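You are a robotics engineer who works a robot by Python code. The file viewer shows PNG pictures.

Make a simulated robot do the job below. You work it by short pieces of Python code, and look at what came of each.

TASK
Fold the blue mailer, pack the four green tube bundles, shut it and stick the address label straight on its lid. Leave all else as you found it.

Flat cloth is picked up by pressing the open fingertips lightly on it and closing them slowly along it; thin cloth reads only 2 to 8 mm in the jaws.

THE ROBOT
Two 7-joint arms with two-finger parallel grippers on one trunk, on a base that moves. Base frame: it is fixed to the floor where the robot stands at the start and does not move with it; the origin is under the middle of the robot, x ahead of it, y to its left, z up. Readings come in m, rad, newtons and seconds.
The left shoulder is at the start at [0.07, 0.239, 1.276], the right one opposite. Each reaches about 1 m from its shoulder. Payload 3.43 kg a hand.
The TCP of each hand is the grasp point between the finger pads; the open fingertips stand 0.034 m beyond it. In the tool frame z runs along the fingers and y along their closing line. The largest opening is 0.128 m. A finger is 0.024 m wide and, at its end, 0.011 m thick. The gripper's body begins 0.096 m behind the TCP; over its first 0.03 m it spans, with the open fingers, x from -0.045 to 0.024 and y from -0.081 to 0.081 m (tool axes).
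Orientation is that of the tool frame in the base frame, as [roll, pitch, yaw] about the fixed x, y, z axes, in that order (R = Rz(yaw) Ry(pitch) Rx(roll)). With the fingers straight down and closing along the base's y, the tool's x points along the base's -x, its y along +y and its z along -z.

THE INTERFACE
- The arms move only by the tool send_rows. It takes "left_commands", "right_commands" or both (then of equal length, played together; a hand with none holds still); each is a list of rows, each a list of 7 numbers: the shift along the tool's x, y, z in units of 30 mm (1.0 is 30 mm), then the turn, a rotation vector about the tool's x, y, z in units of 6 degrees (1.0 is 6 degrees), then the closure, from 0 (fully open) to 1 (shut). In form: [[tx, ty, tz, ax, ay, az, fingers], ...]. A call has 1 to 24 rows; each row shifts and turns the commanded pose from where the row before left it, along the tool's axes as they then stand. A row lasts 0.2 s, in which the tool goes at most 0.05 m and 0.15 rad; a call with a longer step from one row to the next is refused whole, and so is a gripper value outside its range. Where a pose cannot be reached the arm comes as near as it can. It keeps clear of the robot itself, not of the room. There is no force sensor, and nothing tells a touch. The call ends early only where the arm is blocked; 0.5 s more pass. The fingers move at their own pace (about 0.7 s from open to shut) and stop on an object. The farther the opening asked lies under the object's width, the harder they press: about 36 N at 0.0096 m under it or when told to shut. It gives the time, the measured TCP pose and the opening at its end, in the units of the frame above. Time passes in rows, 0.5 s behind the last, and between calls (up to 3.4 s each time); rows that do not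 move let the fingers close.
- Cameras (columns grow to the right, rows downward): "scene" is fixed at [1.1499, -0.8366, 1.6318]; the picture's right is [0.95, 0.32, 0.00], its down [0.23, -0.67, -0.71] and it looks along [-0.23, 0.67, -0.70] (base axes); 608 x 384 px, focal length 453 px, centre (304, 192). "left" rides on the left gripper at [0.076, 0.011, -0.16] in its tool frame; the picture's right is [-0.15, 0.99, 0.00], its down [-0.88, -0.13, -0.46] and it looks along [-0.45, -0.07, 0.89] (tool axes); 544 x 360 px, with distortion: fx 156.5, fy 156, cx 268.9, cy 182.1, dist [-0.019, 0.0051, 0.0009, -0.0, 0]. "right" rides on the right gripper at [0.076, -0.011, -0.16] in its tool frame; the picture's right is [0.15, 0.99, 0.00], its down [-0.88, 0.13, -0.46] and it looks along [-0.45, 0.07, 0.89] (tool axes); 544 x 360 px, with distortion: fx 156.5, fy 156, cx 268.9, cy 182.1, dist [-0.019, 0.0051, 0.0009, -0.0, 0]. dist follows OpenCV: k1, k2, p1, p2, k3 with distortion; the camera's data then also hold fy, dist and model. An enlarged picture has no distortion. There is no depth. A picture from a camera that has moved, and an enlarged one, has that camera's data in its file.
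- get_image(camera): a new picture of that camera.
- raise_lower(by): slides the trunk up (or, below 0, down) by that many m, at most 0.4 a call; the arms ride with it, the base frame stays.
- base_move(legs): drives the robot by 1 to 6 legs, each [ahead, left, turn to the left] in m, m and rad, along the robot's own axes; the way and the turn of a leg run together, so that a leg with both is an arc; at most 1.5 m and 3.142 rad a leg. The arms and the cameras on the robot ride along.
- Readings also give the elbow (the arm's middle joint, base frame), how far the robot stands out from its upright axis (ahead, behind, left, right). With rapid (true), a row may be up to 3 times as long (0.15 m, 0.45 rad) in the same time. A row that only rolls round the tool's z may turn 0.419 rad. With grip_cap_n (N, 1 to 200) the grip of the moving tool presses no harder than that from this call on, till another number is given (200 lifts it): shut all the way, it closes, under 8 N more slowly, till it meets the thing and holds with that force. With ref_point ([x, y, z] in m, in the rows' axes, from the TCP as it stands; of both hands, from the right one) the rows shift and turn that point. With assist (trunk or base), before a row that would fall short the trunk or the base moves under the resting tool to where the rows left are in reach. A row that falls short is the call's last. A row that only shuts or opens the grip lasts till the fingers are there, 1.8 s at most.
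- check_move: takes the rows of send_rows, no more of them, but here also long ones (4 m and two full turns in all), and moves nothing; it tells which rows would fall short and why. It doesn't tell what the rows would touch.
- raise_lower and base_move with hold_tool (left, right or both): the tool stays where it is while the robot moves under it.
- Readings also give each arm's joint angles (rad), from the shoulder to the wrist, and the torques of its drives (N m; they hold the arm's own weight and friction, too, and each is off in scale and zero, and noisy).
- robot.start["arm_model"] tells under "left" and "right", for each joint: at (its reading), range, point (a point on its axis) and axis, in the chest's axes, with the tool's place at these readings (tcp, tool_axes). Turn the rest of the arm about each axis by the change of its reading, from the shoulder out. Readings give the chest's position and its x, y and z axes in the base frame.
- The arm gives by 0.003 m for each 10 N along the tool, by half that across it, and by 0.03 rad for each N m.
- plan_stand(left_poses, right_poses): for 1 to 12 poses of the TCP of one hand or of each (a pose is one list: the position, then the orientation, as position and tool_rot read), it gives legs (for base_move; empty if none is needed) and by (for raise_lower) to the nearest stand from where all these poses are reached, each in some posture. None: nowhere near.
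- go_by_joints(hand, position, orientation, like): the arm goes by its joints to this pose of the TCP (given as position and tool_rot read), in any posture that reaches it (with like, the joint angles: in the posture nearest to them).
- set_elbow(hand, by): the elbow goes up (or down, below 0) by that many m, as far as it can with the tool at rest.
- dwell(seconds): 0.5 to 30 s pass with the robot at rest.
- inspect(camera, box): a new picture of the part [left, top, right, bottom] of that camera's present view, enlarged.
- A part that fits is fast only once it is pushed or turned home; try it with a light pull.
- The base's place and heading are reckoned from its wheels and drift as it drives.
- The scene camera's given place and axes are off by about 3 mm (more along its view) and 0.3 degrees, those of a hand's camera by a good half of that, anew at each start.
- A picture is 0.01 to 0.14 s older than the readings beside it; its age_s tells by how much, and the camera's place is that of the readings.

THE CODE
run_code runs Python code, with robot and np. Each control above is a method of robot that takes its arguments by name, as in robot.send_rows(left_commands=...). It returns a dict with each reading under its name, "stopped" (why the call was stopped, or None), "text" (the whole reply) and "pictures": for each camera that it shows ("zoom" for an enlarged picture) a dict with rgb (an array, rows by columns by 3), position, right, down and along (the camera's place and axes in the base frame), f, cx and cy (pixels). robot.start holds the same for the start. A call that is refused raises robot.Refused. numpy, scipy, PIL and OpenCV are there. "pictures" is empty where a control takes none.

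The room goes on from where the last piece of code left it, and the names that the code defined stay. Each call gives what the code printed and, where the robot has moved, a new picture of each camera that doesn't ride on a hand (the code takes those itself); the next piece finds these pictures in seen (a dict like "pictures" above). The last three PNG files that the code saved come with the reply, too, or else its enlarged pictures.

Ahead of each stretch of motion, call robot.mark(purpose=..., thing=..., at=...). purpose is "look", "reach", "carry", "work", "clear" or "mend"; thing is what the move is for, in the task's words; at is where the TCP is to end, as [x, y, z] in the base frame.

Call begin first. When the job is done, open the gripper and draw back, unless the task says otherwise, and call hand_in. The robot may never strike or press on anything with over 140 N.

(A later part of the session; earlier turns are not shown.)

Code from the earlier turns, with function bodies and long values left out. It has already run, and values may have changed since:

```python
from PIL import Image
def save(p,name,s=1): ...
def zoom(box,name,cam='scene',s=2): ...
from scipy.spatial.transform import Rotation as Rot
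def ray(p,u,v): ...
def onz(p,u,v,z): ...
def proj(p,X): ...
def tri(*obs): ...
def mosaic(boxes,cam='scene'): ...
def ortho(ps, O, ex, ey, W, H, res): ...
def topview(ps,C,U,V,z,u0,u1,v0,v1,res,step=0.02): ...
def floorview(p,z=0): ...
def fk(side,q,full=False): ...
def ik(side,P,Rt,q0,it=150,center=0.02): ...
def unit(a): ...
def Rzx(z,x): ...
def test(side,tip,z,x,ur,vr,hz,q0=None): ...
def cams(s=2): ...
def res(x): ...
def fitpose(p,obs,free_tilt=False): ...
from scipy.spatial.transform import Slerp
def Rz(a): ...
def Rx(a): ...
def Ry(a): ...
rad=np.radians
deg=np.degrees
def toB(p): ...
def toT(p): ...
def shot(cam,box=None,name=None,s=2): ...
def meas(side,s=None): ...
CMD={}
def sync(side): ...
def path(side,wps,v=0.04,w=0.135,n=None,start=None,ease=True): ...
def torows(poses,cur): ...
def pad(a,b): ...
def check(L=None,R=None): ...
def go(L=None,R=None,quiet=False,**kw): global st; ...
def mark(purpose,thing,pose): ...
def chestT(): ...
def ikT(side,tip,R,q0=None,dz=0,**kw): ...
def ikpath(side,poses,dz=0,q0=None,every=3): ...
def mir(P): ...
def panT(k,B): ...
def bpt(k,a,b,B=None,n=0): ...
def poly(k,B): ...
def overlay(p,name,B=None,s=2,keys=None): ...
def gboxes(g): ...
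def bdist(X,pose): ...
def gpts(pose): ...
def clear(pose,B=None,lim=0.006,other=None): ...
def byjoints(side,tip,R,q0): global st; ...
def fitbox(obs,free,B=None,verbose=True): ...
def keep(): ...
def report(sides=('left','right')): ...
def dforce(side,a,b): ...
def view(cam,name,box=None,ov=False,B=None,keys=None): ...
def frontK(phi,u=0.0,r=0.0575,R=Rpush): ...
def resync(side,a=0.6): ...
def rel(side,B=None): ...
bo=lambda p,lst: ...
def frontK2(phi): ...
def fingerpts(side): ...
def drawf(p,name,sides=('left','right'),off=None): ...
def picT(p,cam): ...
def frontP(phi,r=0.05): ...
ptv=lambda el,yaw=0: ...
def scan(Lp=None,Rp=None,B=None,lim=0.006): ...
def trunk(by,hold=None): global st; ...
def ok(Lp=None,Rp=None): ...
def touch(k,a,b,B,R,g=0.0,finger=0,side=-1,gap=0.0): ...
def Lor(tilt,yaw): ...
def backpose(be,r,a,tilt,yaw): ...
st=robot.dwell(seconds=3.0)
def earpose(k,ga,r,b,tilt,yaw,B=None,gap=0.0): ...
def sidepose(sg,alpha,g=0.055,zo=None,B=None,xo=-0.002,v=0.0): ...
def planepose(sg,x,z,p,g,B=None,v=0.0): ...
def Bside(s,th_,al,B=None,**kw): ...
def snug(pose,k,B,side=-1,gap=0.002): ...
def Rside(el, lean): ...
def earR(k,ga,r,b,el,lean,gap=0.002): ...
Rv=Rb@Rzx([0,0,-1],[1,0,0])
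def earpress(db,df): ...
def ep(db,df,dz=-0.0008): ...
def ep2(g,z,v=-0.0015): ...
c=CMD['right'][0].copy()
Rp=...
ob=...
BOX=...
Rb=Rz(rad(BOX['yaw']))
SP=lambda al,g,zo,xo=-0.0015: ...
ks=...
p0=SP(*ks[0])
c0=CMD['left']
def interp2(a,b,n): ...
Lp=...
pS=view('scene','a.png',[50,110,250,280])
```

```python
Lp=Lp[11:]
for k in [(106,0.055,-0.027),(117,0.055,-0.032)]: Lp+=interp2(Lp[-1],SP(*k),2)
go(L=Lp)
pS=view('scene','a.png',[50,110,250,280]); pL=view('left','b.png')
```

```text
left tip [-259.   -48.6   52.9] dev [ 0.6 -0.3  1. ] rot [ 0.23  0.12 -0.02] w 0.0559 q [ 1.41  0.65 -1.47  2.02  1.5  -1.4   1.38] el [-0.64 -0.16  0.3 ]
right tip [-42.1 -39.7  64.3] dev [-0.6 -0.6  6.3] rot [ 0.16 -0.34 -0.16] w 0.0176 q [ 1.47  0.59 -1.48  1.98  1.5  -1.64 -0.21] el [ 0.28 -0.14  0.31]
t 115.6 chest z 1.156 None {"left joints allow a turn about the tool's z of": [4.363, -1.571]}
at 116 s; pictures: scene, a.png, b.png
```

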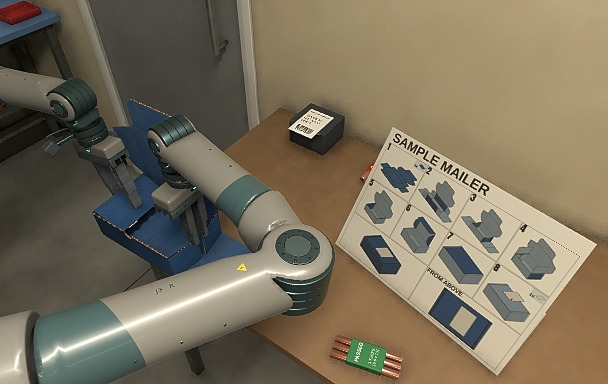

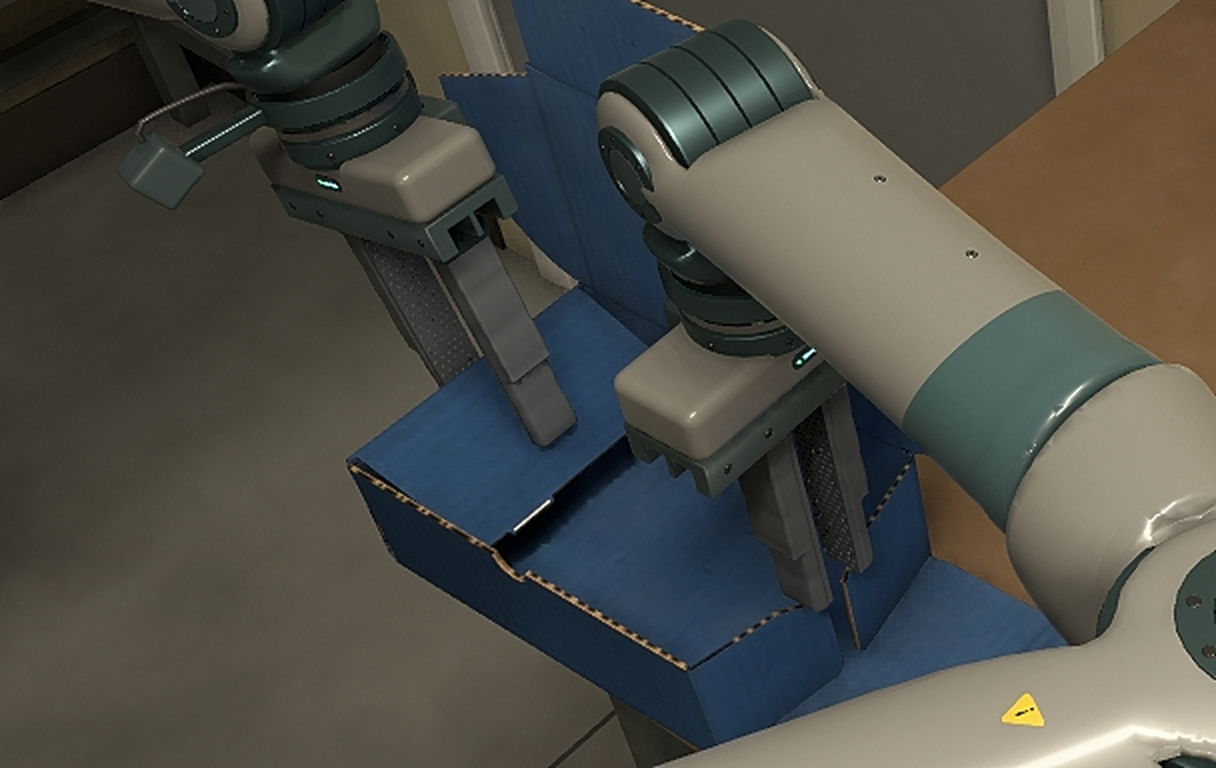

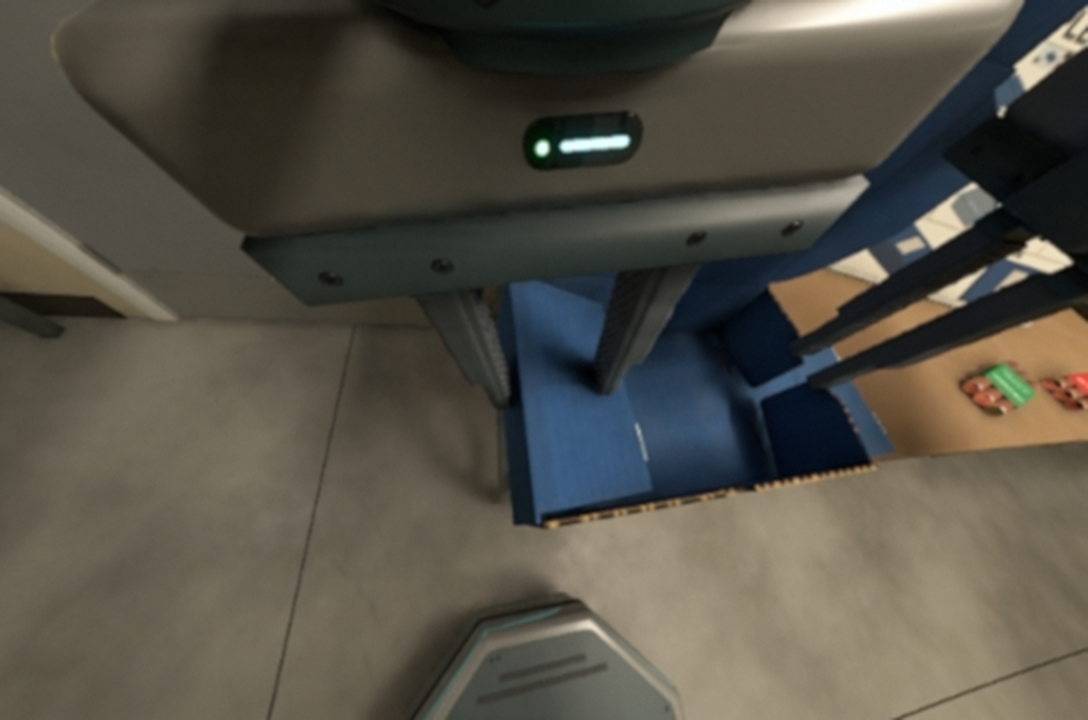

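```python
def strad(sg,g,z,gc=None,xo=-0.0015): return planepose(sg,xo+g/2,z,90,g if gc is None else gc)
Lp=interp2(CMD['left'],SP(126,0.055,-0.037),2)+[strad(-1,0.055,0.0395),strad(-1,0.049,0.037,0.055)]
gs=[0.049,0.043,0.037,0.031,0.025,0.019]
for i,g in enumerate(gs[:-1]): Lp.append(strad(-1,gs[i+1],0.034 if i>0 else 0.035,g))
Lp.append(strad(-1,0.019,0.034,0.019))
print(np.abs(np.array(torows(Lp,CMD['left']))[:,:6]).max(0))
go(L=Lp)
pS=view('scene','a.png',[70,150,200,260]); pL=view('left','b.png',[190,80,350,230])
```

```text
[0.     0.1331 0.152  1.2157 0.     0.    ]
left tip [-274.9  -48.6   35. ] dev [1.8 0.3 1. ] rot [ 0.35 -0.08  0.09] w 0.0223 q [ 1.46  0.55 -1.56  1.98  1.46 -1.56  1.46] el [-0.6  -0.13  0.31]
right tip [-41.4 -40.4  64.1] dev [ 0.1 -1.3  6.1] rot [ 0.16 -0.34 -0.16] w 0.0178 q [ 1.47  0.59 -1.48  1.98  1.5  -1.64 -0.21] el [ 0.28 -0.14  0.31]
t 118.0 chest z 1.1562 None {"left joints allow a turn about the tool's z of": [4.363, -1.571]}
at 118 s; pictures: scene, a.png, b.png
```

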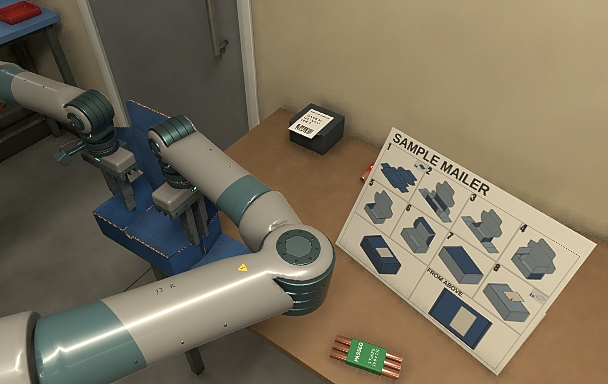

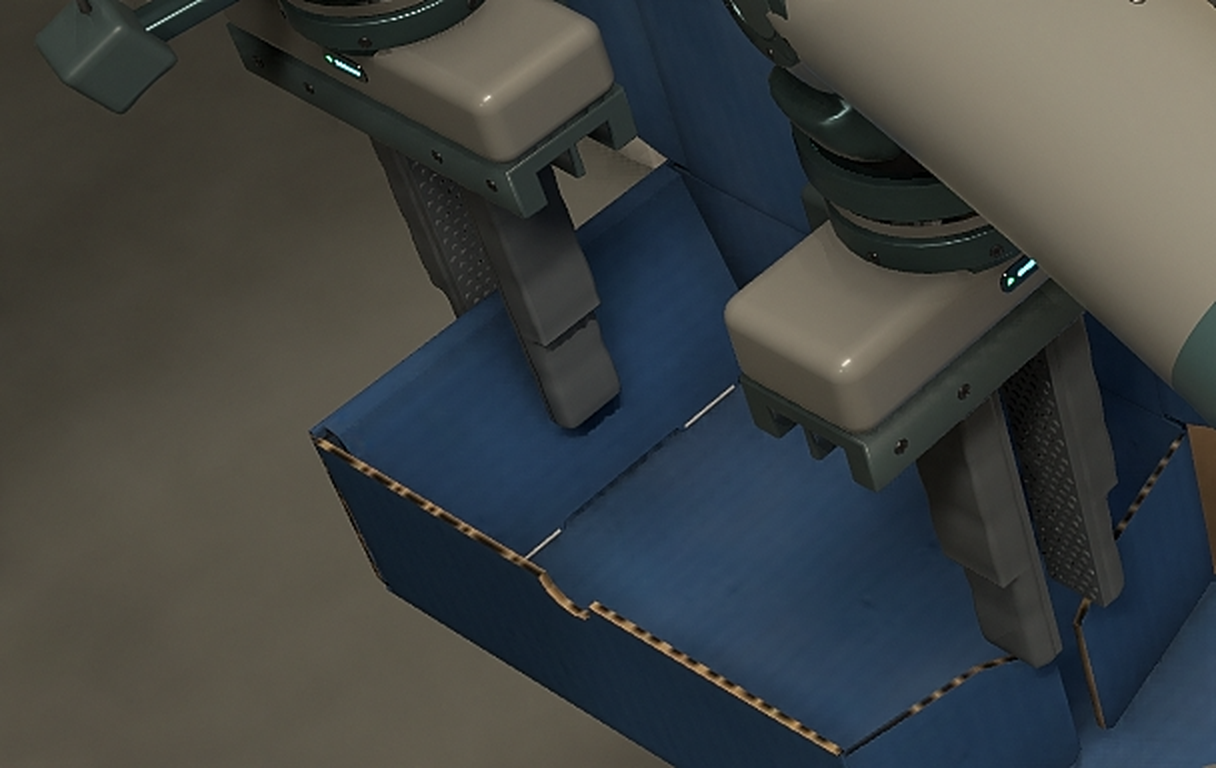

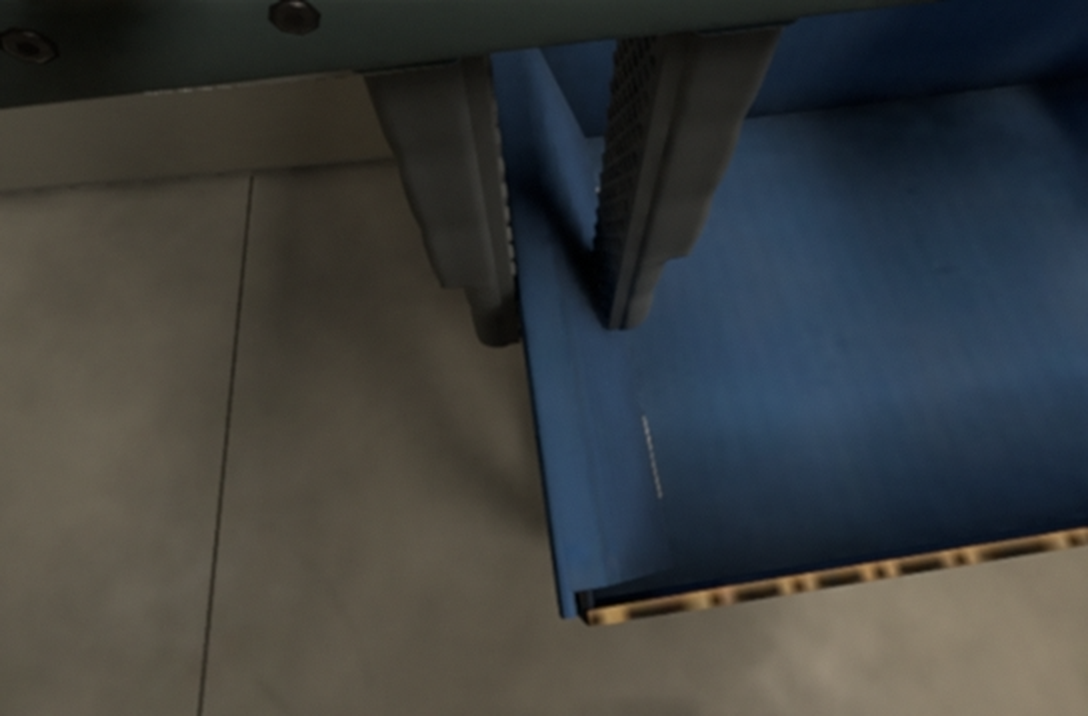

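```python
Lp=[strad(-1,0.015,0.034,0.014),strad(-1,0.011,0.034,0.009),strad(-1,0.0085,0.034,0.004),strad(-1,0.0085,0.034,0.0),strad(-1,0.0085,0.034,0.0)]
go(L=Lp); print(st['text'][-300:])
pS=view('scene','a.png',[70,150,200,260]); pL=view('left','b.png',[190,80,350,230])
```

```text
left tip [-276.9  -48.6   36.3] dev [5.1 0.4 2.3] rot [ 0.32 -1.11 -0.03] w 0.019 q [ 1.46  0.56 -1.55  1.99  1.46 -1.55  1.45] el [-0.61 -0.14  0.31]
right tip [-41.1 -40.6  64. ] dev [ 0.3 -1.5  6. ] rot [ 0.16 -0.22 -0.16] w 0.0178 q [ 1.47  0.59 -1.48  1.98  1.5  -1.64 -0.21] el [ 0.28 -0.14  0.31]
t 119.1 chest z 1.1563 None {"left joints allow a turn about the tool's z of": [4.363, -1.571]}
ut the tool's z of: [4.363, -1.571]
trunk travel left (down, up): [-0.636, 0.304]
robot x, y, heading: [0.4757, -0.7978, 1.354]
stands out: [0.607, 0.299, 0.505, 0.522]
chest position: [0.4747, -0.7966, 1.1563]
chest axes: [[0.2141, 0.9768, -0.0028], [-0.9768, 0.2141, 0.0007], [0.0013, 0.0025, 1.0]]
at 119 s; pictures: scene, a.png, b.png
```

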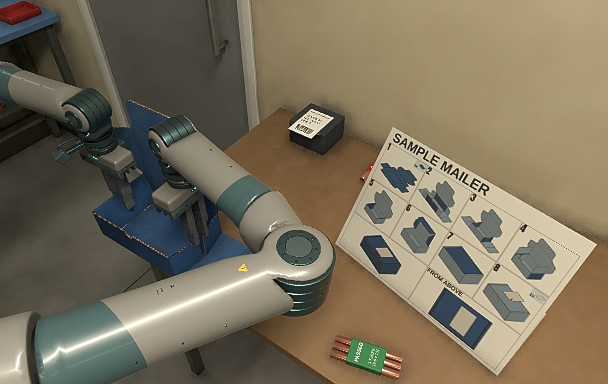

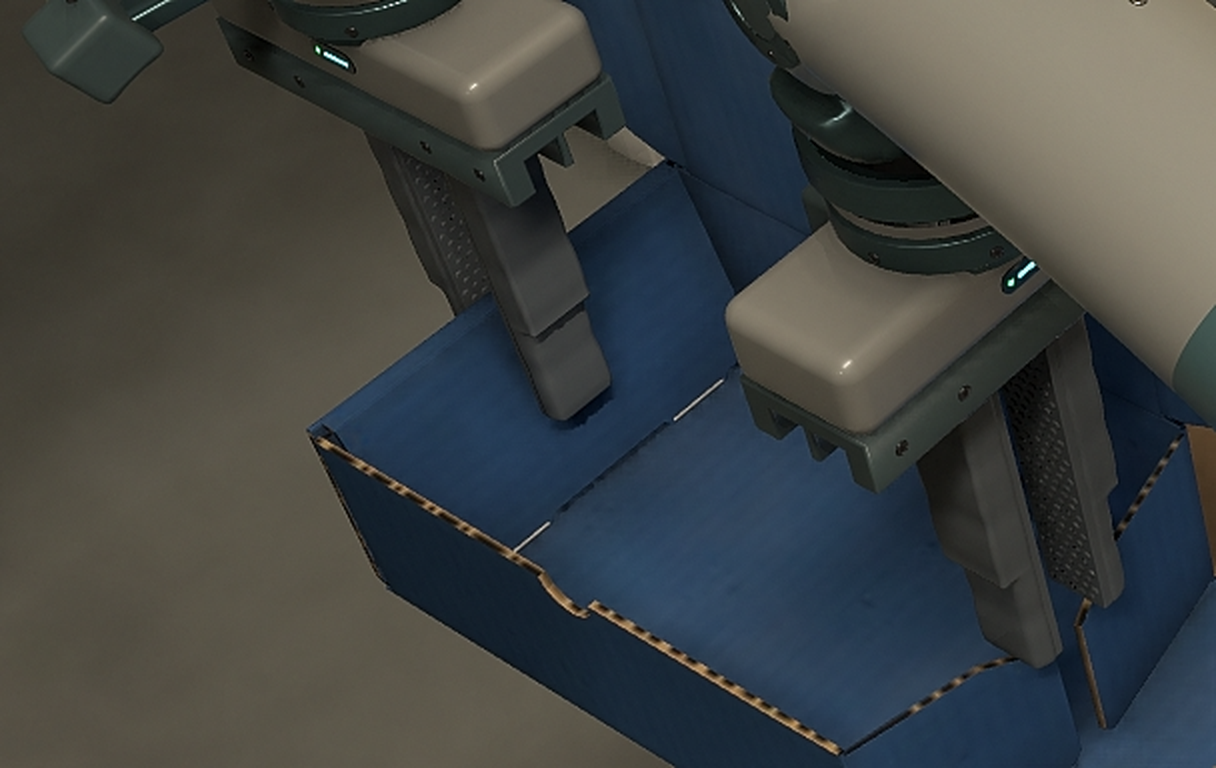

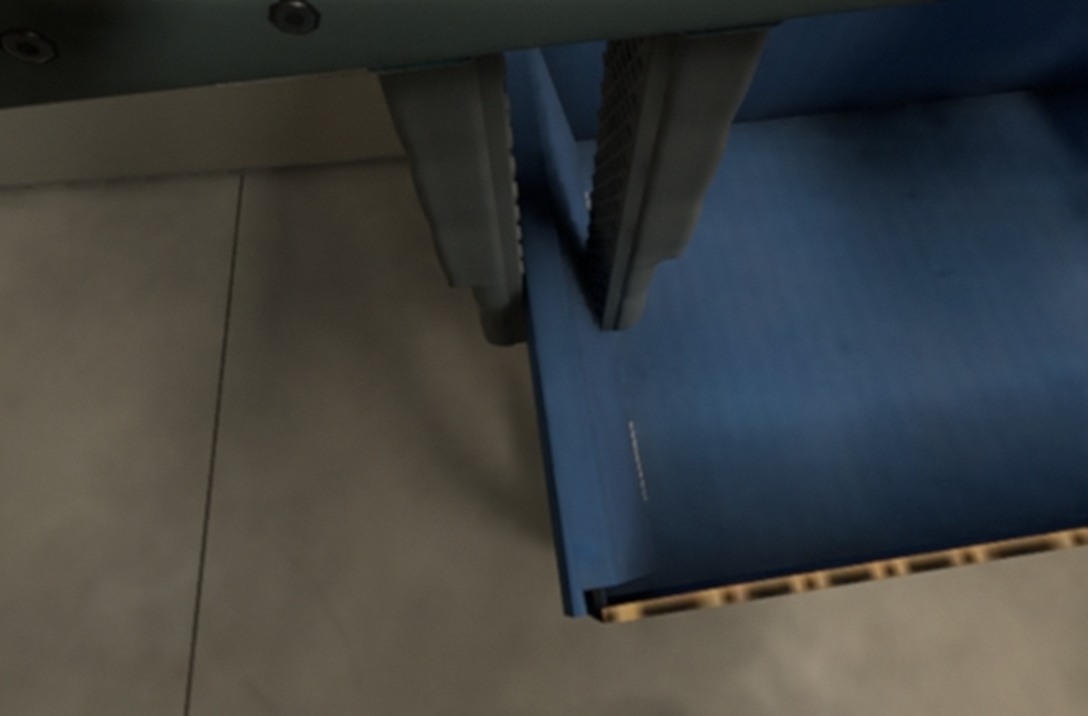

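```python
resync_=None
def strad2(sg,g,z,gc,p=90,xo=-0.0015): return planepose(sg,xo+g/2,z,p,gc)
Lp=[strad2(-1,0.026,0.034,0.019),strad2(-1,0.033,0.032,0.027),strad2(-1,0.034,0.024,0.033),strad2(-1,0.034,0.015,0.033),strad2(-1,0.031,0.012,0.033),strad2(-1,0.027,0.012,0.028),strad2(-1,0.023,0.012,0.022,89.5),strad2(-1,0.019,0.0125,0.016,88.5),strad2(-1,0.016,0.013,0.010,87.5)]
mark('work','blue mailer left inner wall',Lp[-1])
go(L=Lp,grip_cap_n=60)
pS=view('scene','a.png',[70,150,200,260]); pL=view('left','b.png',[190,80,350,230])
```

```text
left tip [-275.6  -50.1   16.2] dev [ 2.6 -1.2  3.2] rot [ 0.   -0.05  0.03] w 0.0147 q [ 1.42  0.57 -1.55  1.98  1.43 -1.52  1.44] el [-0.61 -0.14  0.29]
right tip [-42.  -39.6  66. ] dev [-0.5 -0.5  8. ] rot [ 0.16 -0.34 -0.16] w 0.0173 q [ 1.47  0.59 -1.48  1.98  1.5  -1.64 -0.22] el [ 0.28 -0.14  0.31]
t 121.3 chest z 1.1555 None {"left joints allow a turn about the tool's z of": [4.363, -1.571]}
at 121 s; pictures: scene, a.png, b.png
```

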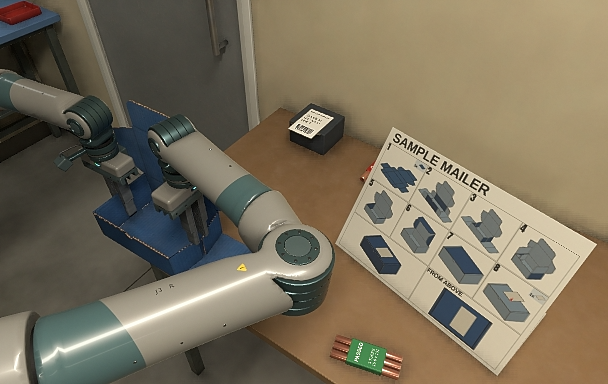

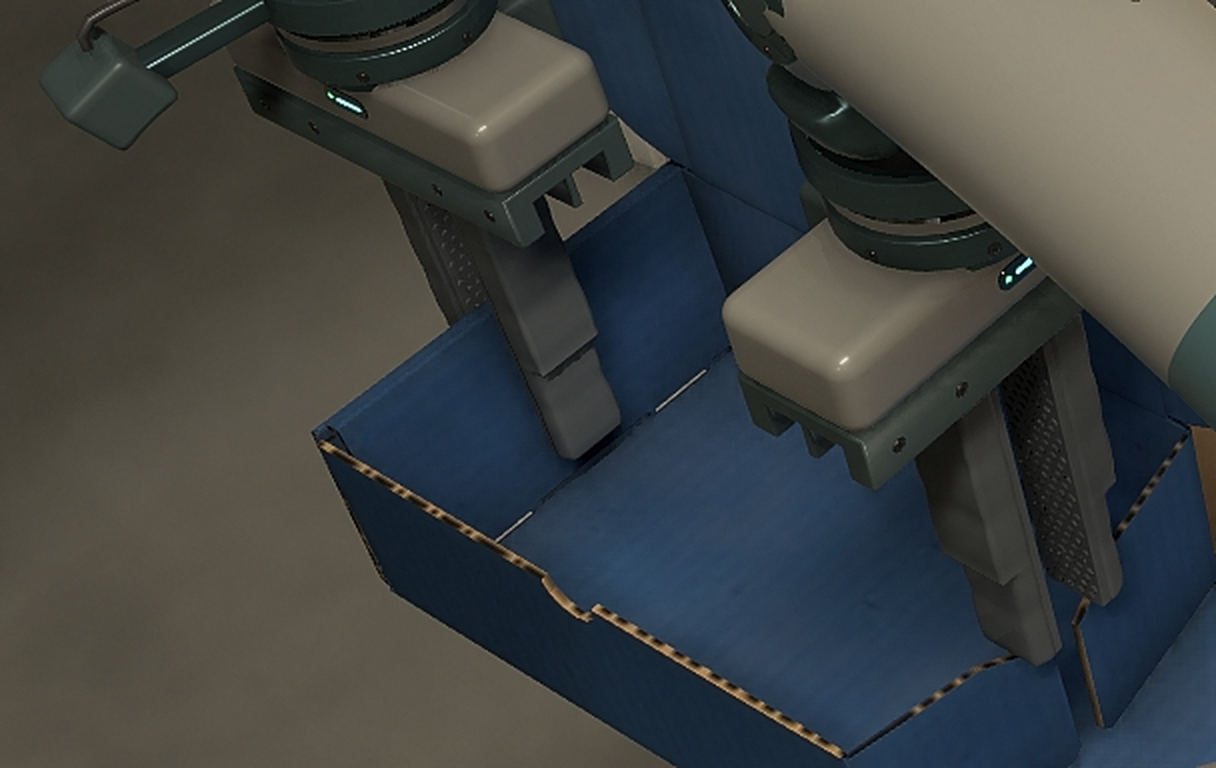

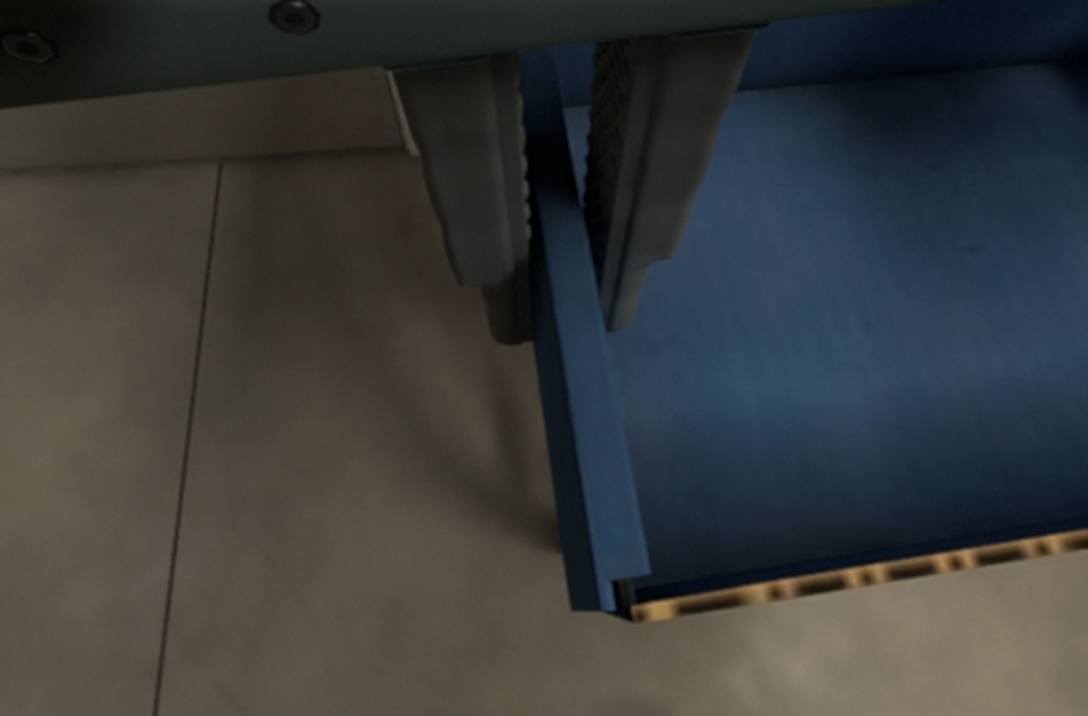

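```python
Lp=[strad2(-1,0.014,0.0145,0.006,87.5),strad2(-1,0.012,0.015,0.0,88),strad2(-1,0.011,0.015,0.0,89),strad2(-1,0.011,0.015,0.0,89)]
go(L=Lp); print(st['text'][-200:])
pS=view('scene','a.png',[80,170,170,250]); pL=view('left','b.png',[210,80,330,200])
```

```text
left tip [-278.3  -49.6   14.6] dev [ 2.5 -0.5 -0.4] rot [-0.08  0.62  0.03] w 0.0087 q [ 1.43  0.56 -1.57  1.97  1.43 -1.55  1.45] el [-0.61 -0.14  0.3 ]
right tip [-42.1 -39.5  66. ] dev [-0.7 -0.4  8. ] rot [ 0.16 -0.34 -0.16] w 0.0173 q [ 1.47  0.59 -1.48  1.98  1.5  -1.64 -0.21] el [ 0.28 -0.14  0.32]
t 122.3 chest z 1.1555 None {"left joints allow a turn about the tool's z of": [4.363, -1.571]}
ading: [0.4757, -0.7978, 1.355]
stands out: [0.607, 0.299, 0.503, 0.521]
chest position: [0.474, -0.7968, 1.1555]
chest axes: [[0.2139, 0.9769, -0.0026], [-0.9769, 0.2139, 0.0], [0.0006, 0.0026, 1.0]]
at 122 s; pictures: scene, a.png, b.png
```

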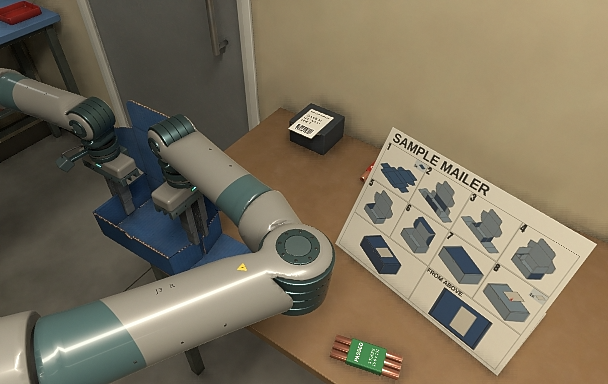

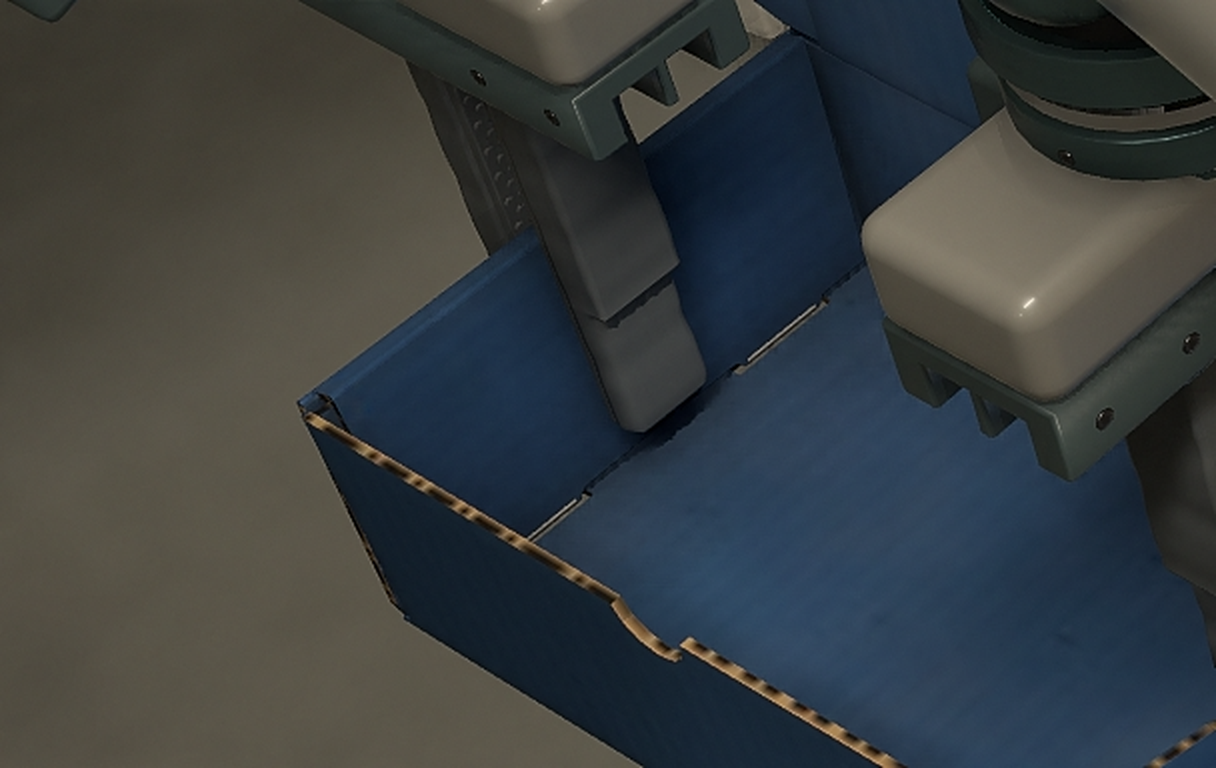

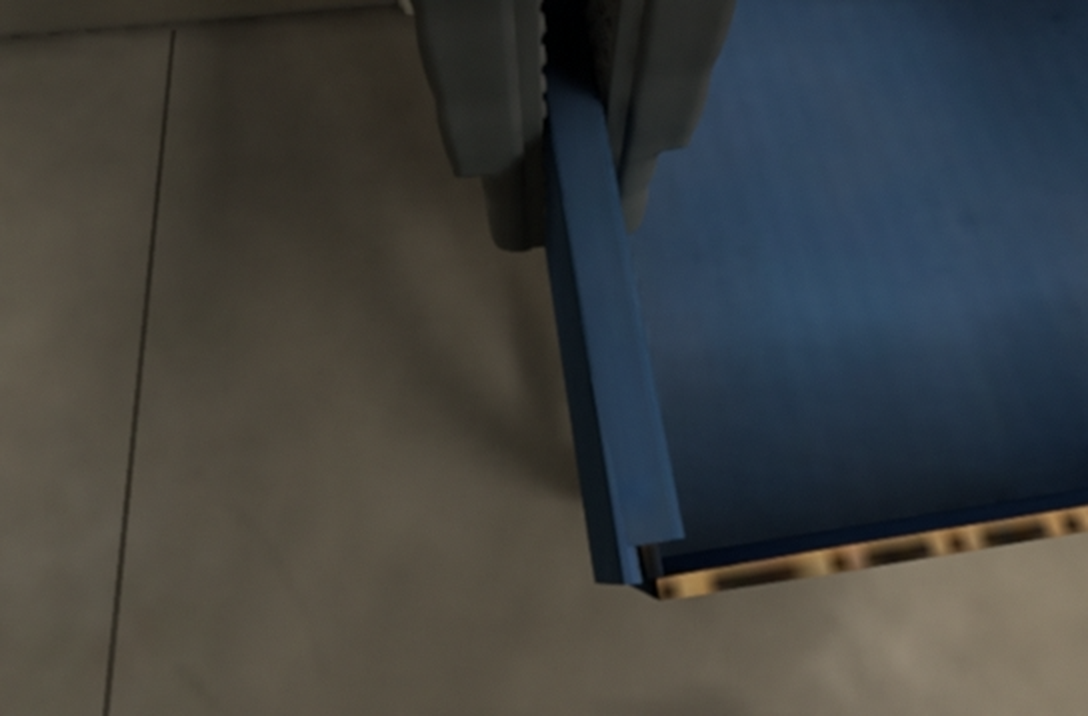

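```python
c=CMD['left']; c[0]=c[0]+[0.0015,0,0]
p=lambda dz:[c[0]+[0,0,dz],planepose(-1,0,0,90,0)[1],0.0]
Lp=[p(0),p(0),p(0),p(-0.002),p(-0.004),p(-0.006),p(-0.008)]
go(L=Lp,grip_cap_n=10); print(st['text'][-200:])
pS=view('scene','a.png',[80,170,170,250]); pL=view('left','b.png',[210,80,330,200])
```

```text
left tip [-279.6  -48.9   13.4] dev [-0.3  0.2  6.4] rot [0.34 0.05 0.03] w 0.0095 q [ 1.42  0.55 -1.57  1.97  1.42 -1.55  1.45] el [-0.61 -0.14  0.3 ]
right tip [-42.1 -39.5  66. ] dev [-0.6 -0.4  8. ] rot [ 0.27 -0.34 -0.16] w 0.0176 q [ 1.47  0.59 -1.48  1.98  1.5  -1.64 -0.22] el [ 0.28 -0.14  0.32]
t 124.2 chest z 1.1561 None {"left joints allow a turn about the tool's z of": [4.363, -1.571]}
ding: [0.4757, -0.7978, 1.355]
stands out: [0.606, 0.299, 0.502, 0.521]
chest position: [0.4741, -0.7975, 1.1561]
chest axes: [[0.2138, 0.9769, -0.0017], [-0.9769, 0.2138, 0.0], [0.0003, 0.0016, 1.0]]
at 124 s; pictures: scene, a.png, b.png
```

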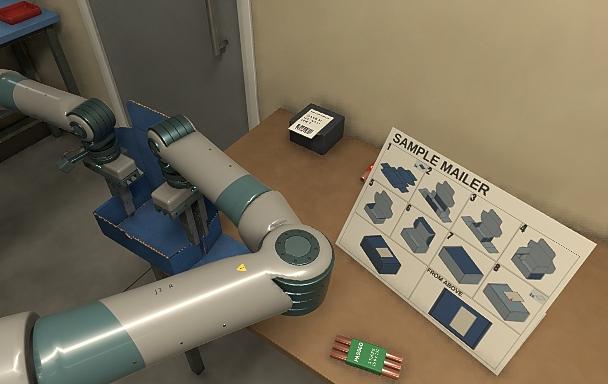

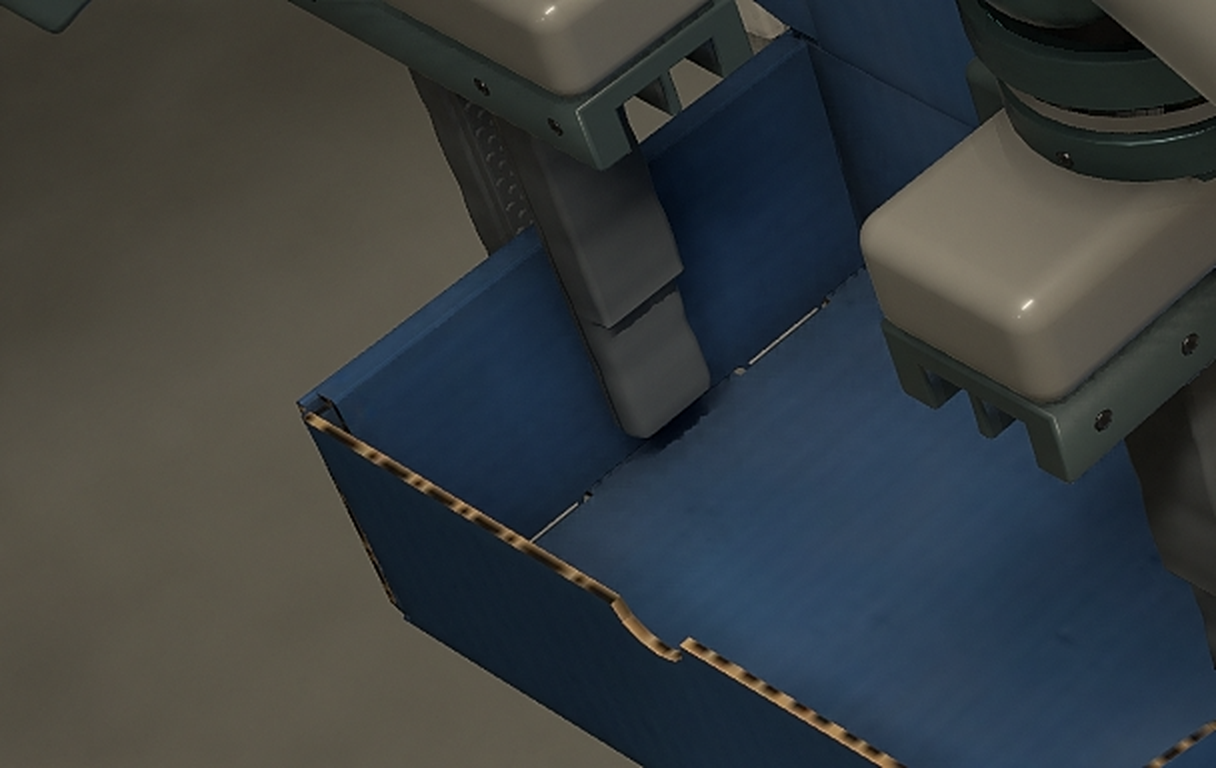

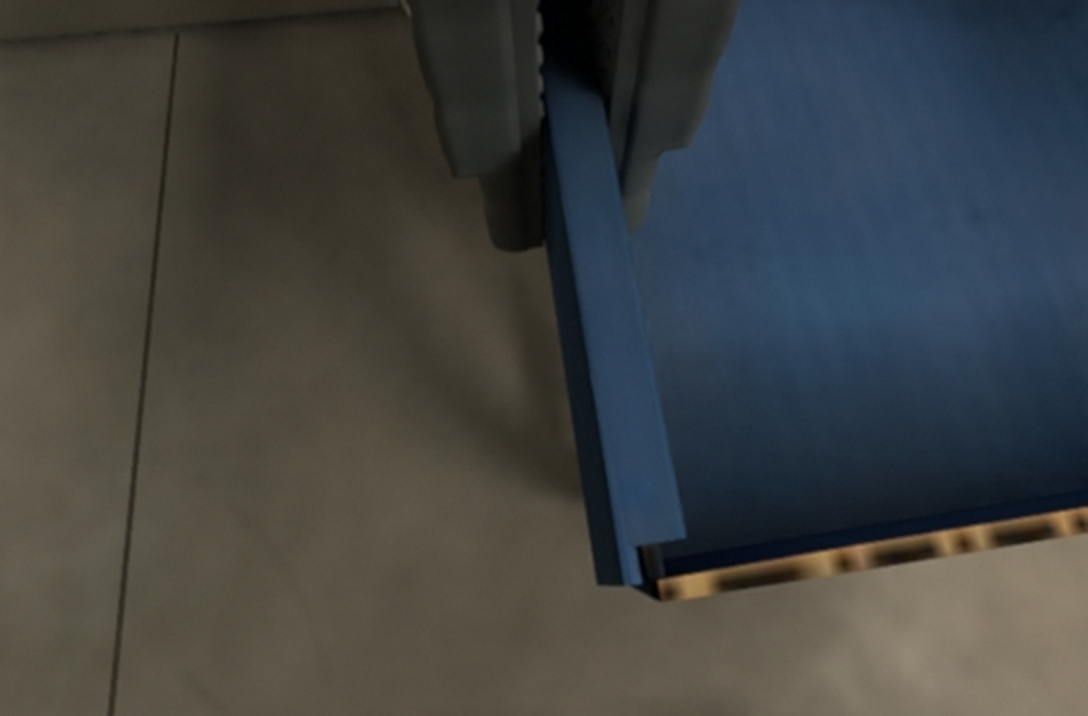

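```python
f=lambda X: np.round(Rb.T@(X-BOX['c'])*1000,1)
X,e=tri((pS,333/2,401/2),(pL,686/2,539/2)); print('inner top',f(X),e)
X,e=tri((pS,298/2,403/2),(pL,620/2,584/2)); print('outer top',f(X),e)
X,e=tri((pS,305/2,413/2),(pL,660/2,590/2)); print('front top',f(X),e)
a=view('scene','a.png',[105,185,160,225],); b=view('scene','b.png',[85,200,125,240])
ca=Image.fromarray(a['rgb']).crop((220,110,440,260)).resize((1100,750),Image.LANCZOS); ca.save('a.png')
cb=Image.fromarray(b['rgb']).crop((180,70,330,170)).resize((1050,700),Image.LANCZOS); cb.save('b.png')
print(a['f'],b['f'],a['rgb'].shape)
```

```text
inner top [-109.6  -72.6   77.2] [0.0007, 0.0007]
outer top [-118.5  -76.3   74.8] [0.0007, 0.0007]
front top [-113.8  -77.8   75.5] [0.0006, 0.0006]
4350.7 4350.7 (384, 608, 3)
at 124 s; pictures: a.png, b.png
```

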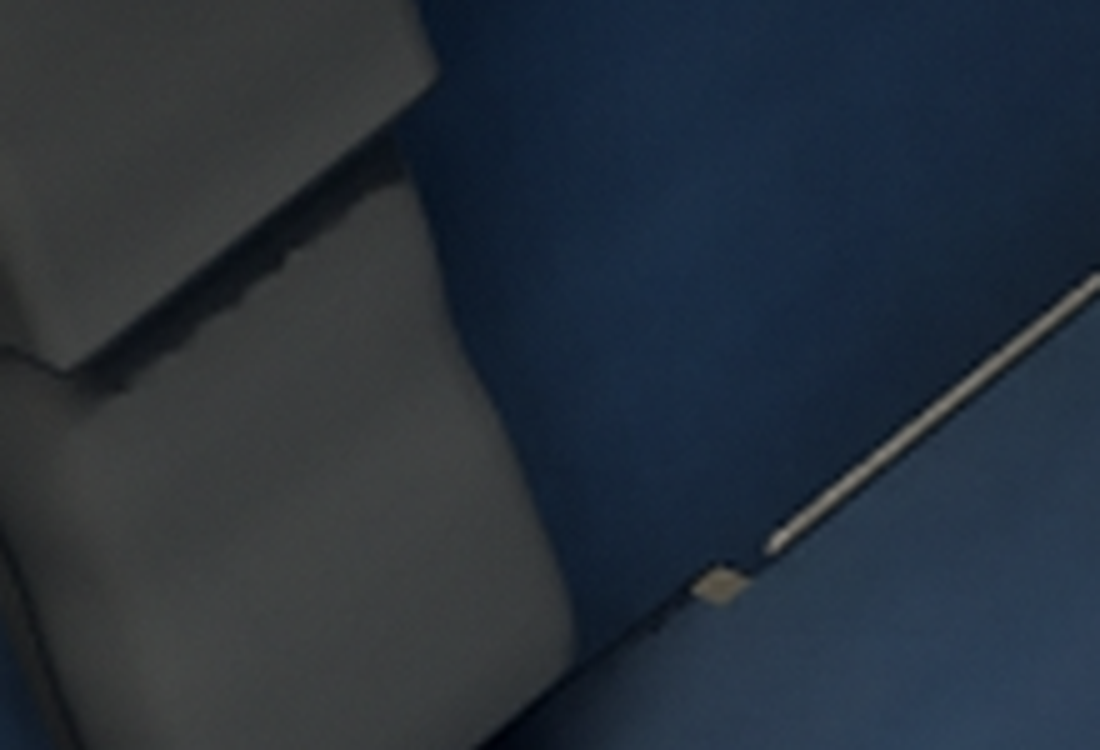

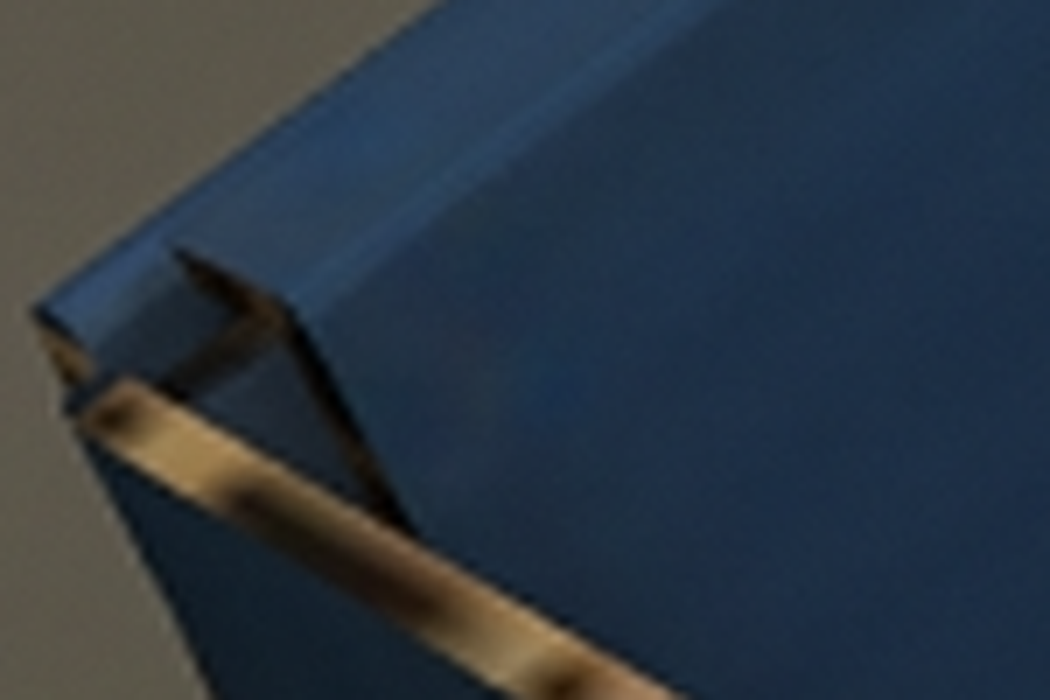

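```python
c=CMD['left']
Lp=[[c[0]+[0,0,0.004],c[1],0.0],[c[0]+[0,0,0.0065],c[1],0.0],[c[0]+[0,0,0.0065],c[1],0.02]]
go(L=Lp)
pS=view('scene','a.png',[80,170,170,250]); pL=view('left','b.png',[210,80,330,200])
```

```text
left tip [-280.2  -48.5   13.6] dev [-0.9  0.6  0.1] rot [0.34 0.05 0.03] w 0.0202 q [ 1.42  0.55 -1.57  1.97  1.42 -1.55  1.45] el [-0.61 -0.14  0.3 ]
right tip [-42.1 -39.4  66. ] dev [-0.6 -0.3  8. ] rot [ 0.16 -0.34 -0.16] w 0.0176 q [ 1.47  0.59 -1.48  1.98  1.5  -1.64 -0.21] el [ 0.28 -0.14  0.32]
t 125.8 chest z 1.1551 None {"left joints allow a turn about the tool's z of": [4.363, -1.571]}
at 126 s; pictures: scene, a.png, b.png
```

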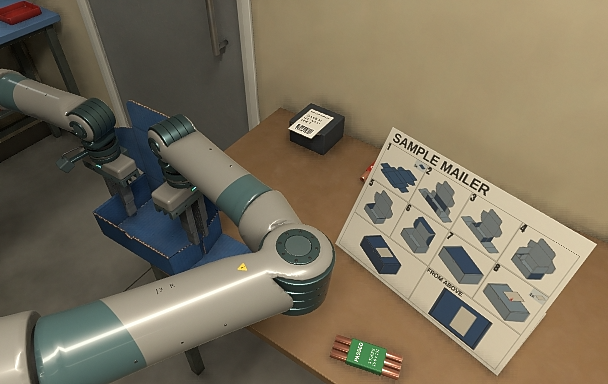

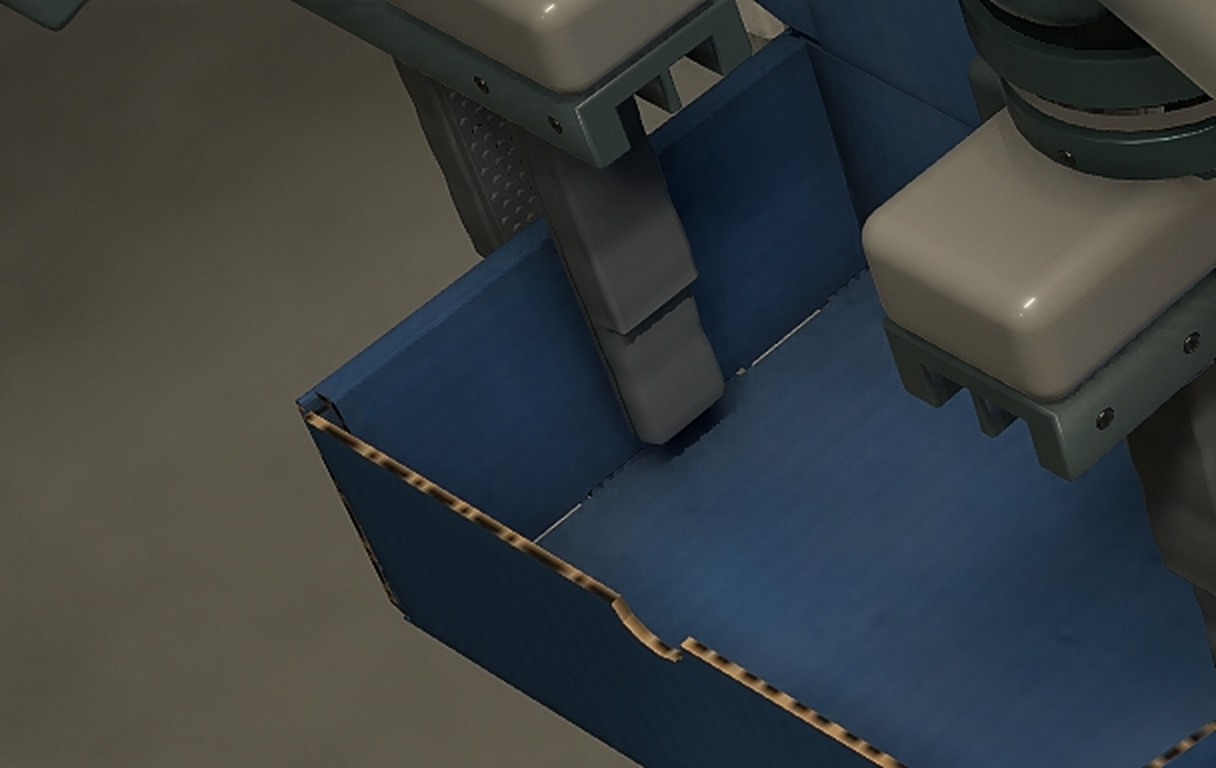

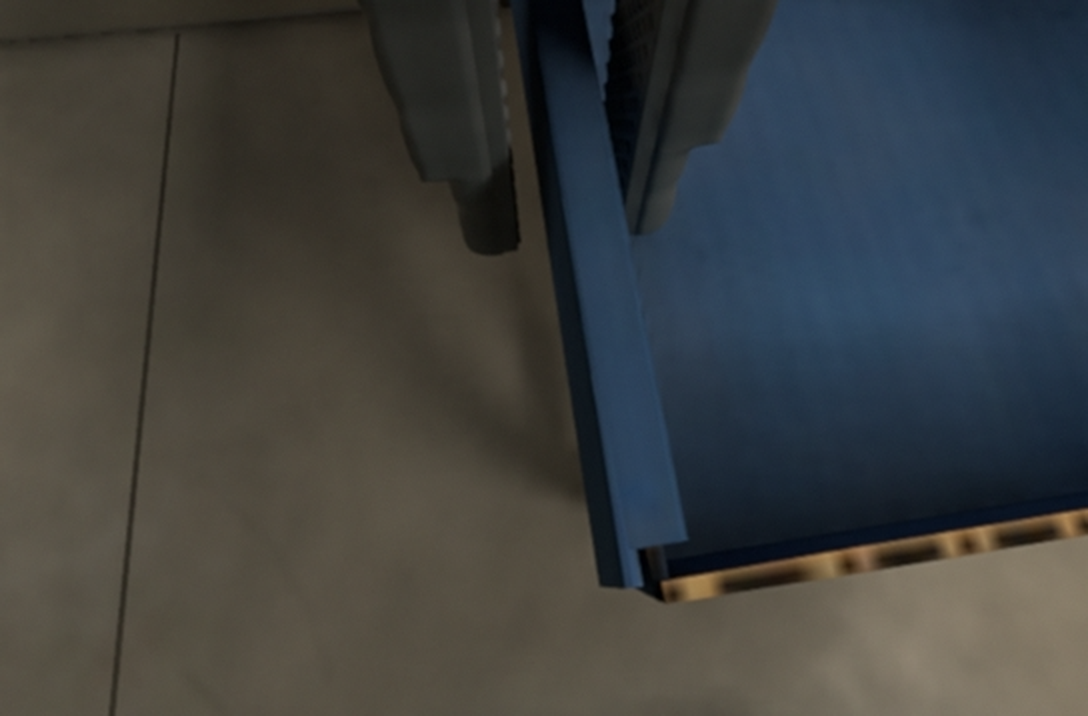

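```python
BOX.update(owL=90,topL=90,iwL=90,efL=90,ebL=90,front=88,back=88,lid=0,flL=4)
B0=dict(BOX); B1=dict(BOX,c=np.array([-0.105,-0.035,0]),yaw=-30.)
def carry(pose,Ba,Bb):
    Ra,ta=panT('base',Ba); Rc,tb=panT('base',Bb); return [tb+Rc@Ra.T@(pose[0]-ta),Rc@Ra.T@pose[1],pose[2]]
def Bmix(Ba,Bb,f): return dict(Ba,c=Ba['c']+(Bb['c']-Ba['c'])*f,yaw=Ba['yaw']+(Bb['yaw']-Ba['yaw'])*f)
Lg=[CMD['left'][0]+[0,0,0.0005],CMD['left'][1],0.0]
Rs=planepose(1,0,0,6,0,B1)[1]
Ra=path('right',[(CMD['right'][0]+[0,0,0.03],None,0.018,0.02),([0.02,-0.07,0.12],Rz(rad(-15))@Rside(80,0),0.01),([0.13,-0.13,0.10],Rz(rad(-35))@Rx(rad(0))@Rside(58,0)@Rz(rad(18)),0.0)])
Rb2=path('right',[(bpt('base',318,-5,B1,n=35),Slerp([0,1],Rot.from_matrix([Ra[-1][1],Rs]))(0.6).as_matrix(),0),(bpt('base',305,-3,B1,n=-36),Rs,0.0)],start=Ra[-1])
n=len(Rb2); fs=[0.5-0.5*np.cos(np.pi*min(1,(i+1)/(n-1))) for i in range(n)]
Bs=[Bmix(B0,B1,f) for f in fs]; Lb=[carry(Lg,B0,b) for b in Bs]
print(len(Ra),n); scan(None,Ra); scan(None,Rb2,Bs)
print(deg(Rot.from_matrix(Rs@CMD['right'][1].T).magnitude()),[round(deg(Rot.from_matrix(Rs@p[1].T).magnitude())) for p in Ra])
ikpath('right',Ra+Rb2); print(ok([Lg]*len(Ra)+Lb,Ra+Rb2))
```

```text
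11 12
0 L [] R [('lid', 'body', 0.4), ('tuck', 'body', 1.2), ('ebR', 'f-tip', 0.3), ('efR', 'f+tip', 2.1), ('flR', 'body', 0.4)]
1 L [] R [('lid', 'body', 1.0), ('tuck', 'body', 1.2), ('flR', 'body', 1.0)]
137.58484842628428 [138, 138, 131, 125, 118, 112, 106, 99, 93, 87, 85]
0 [ 1.5   0.59 -1.52  1.96  1.52 -1.61 -0.23] 0.0 0.4 [ 0.28 -0.14  0.33]
3 [ 1.59  0.8  -1.51  2.1   1.63 -1.5  -0.07] 0.0 0.42 [ 0.35 -0.19  0.36]
6 [ 1.53  1.13 -1.46  2.27  1.62 -1.31  0.1 ] 0.0 0.24 [ 0.44 -0.3   0.35]
9 [ 1.39  1.44 -1.42  2.39  1.55 -1.04  0.24] 0.0 0.13 [ 0.49 -0.42  0.34]
12 [ 1.26  1.61 -1.45  2.37  1.72 -0.8   0.13] 0.0 0.15 [ 0.5  -0.49  0.35]
15 [ 1.16  1.74 -1.65  2.24  2.32 -0.58 -0.39] 0.0 0.27 [ 0.5  -0.55  0.37]
18 [ 1.68  1.73 -2.38  2.08  2.86 -0.63 -0.82] 0.0119 0.0 [ 0.5  -0.55  0.32]
19 [ 1.94  1.74 -2.57  2.02  2.86 -0.66 -0.89] 0.1213 0.0 [ 0.5  -0.55  0.31]
20 [ 1.64  1.54 -2.57  1.86  2.86 -0.79 -1.31] 0.2894 0.0 [ 0.5  -0.48  0.33]
21 [ 0.96  1.48 -2.06  1.71  2.86 -1.02 -1.28] 0.3832 0.0 [ 0.49 -0.46  0.3 ]
22 [ 0.5   1.45 -1.59  1.68  2.86 -1.04 -1.24] 0.383 0.0 [ 0.49 -0.47  0.28]
True
at 126 s; pictures: scene
```

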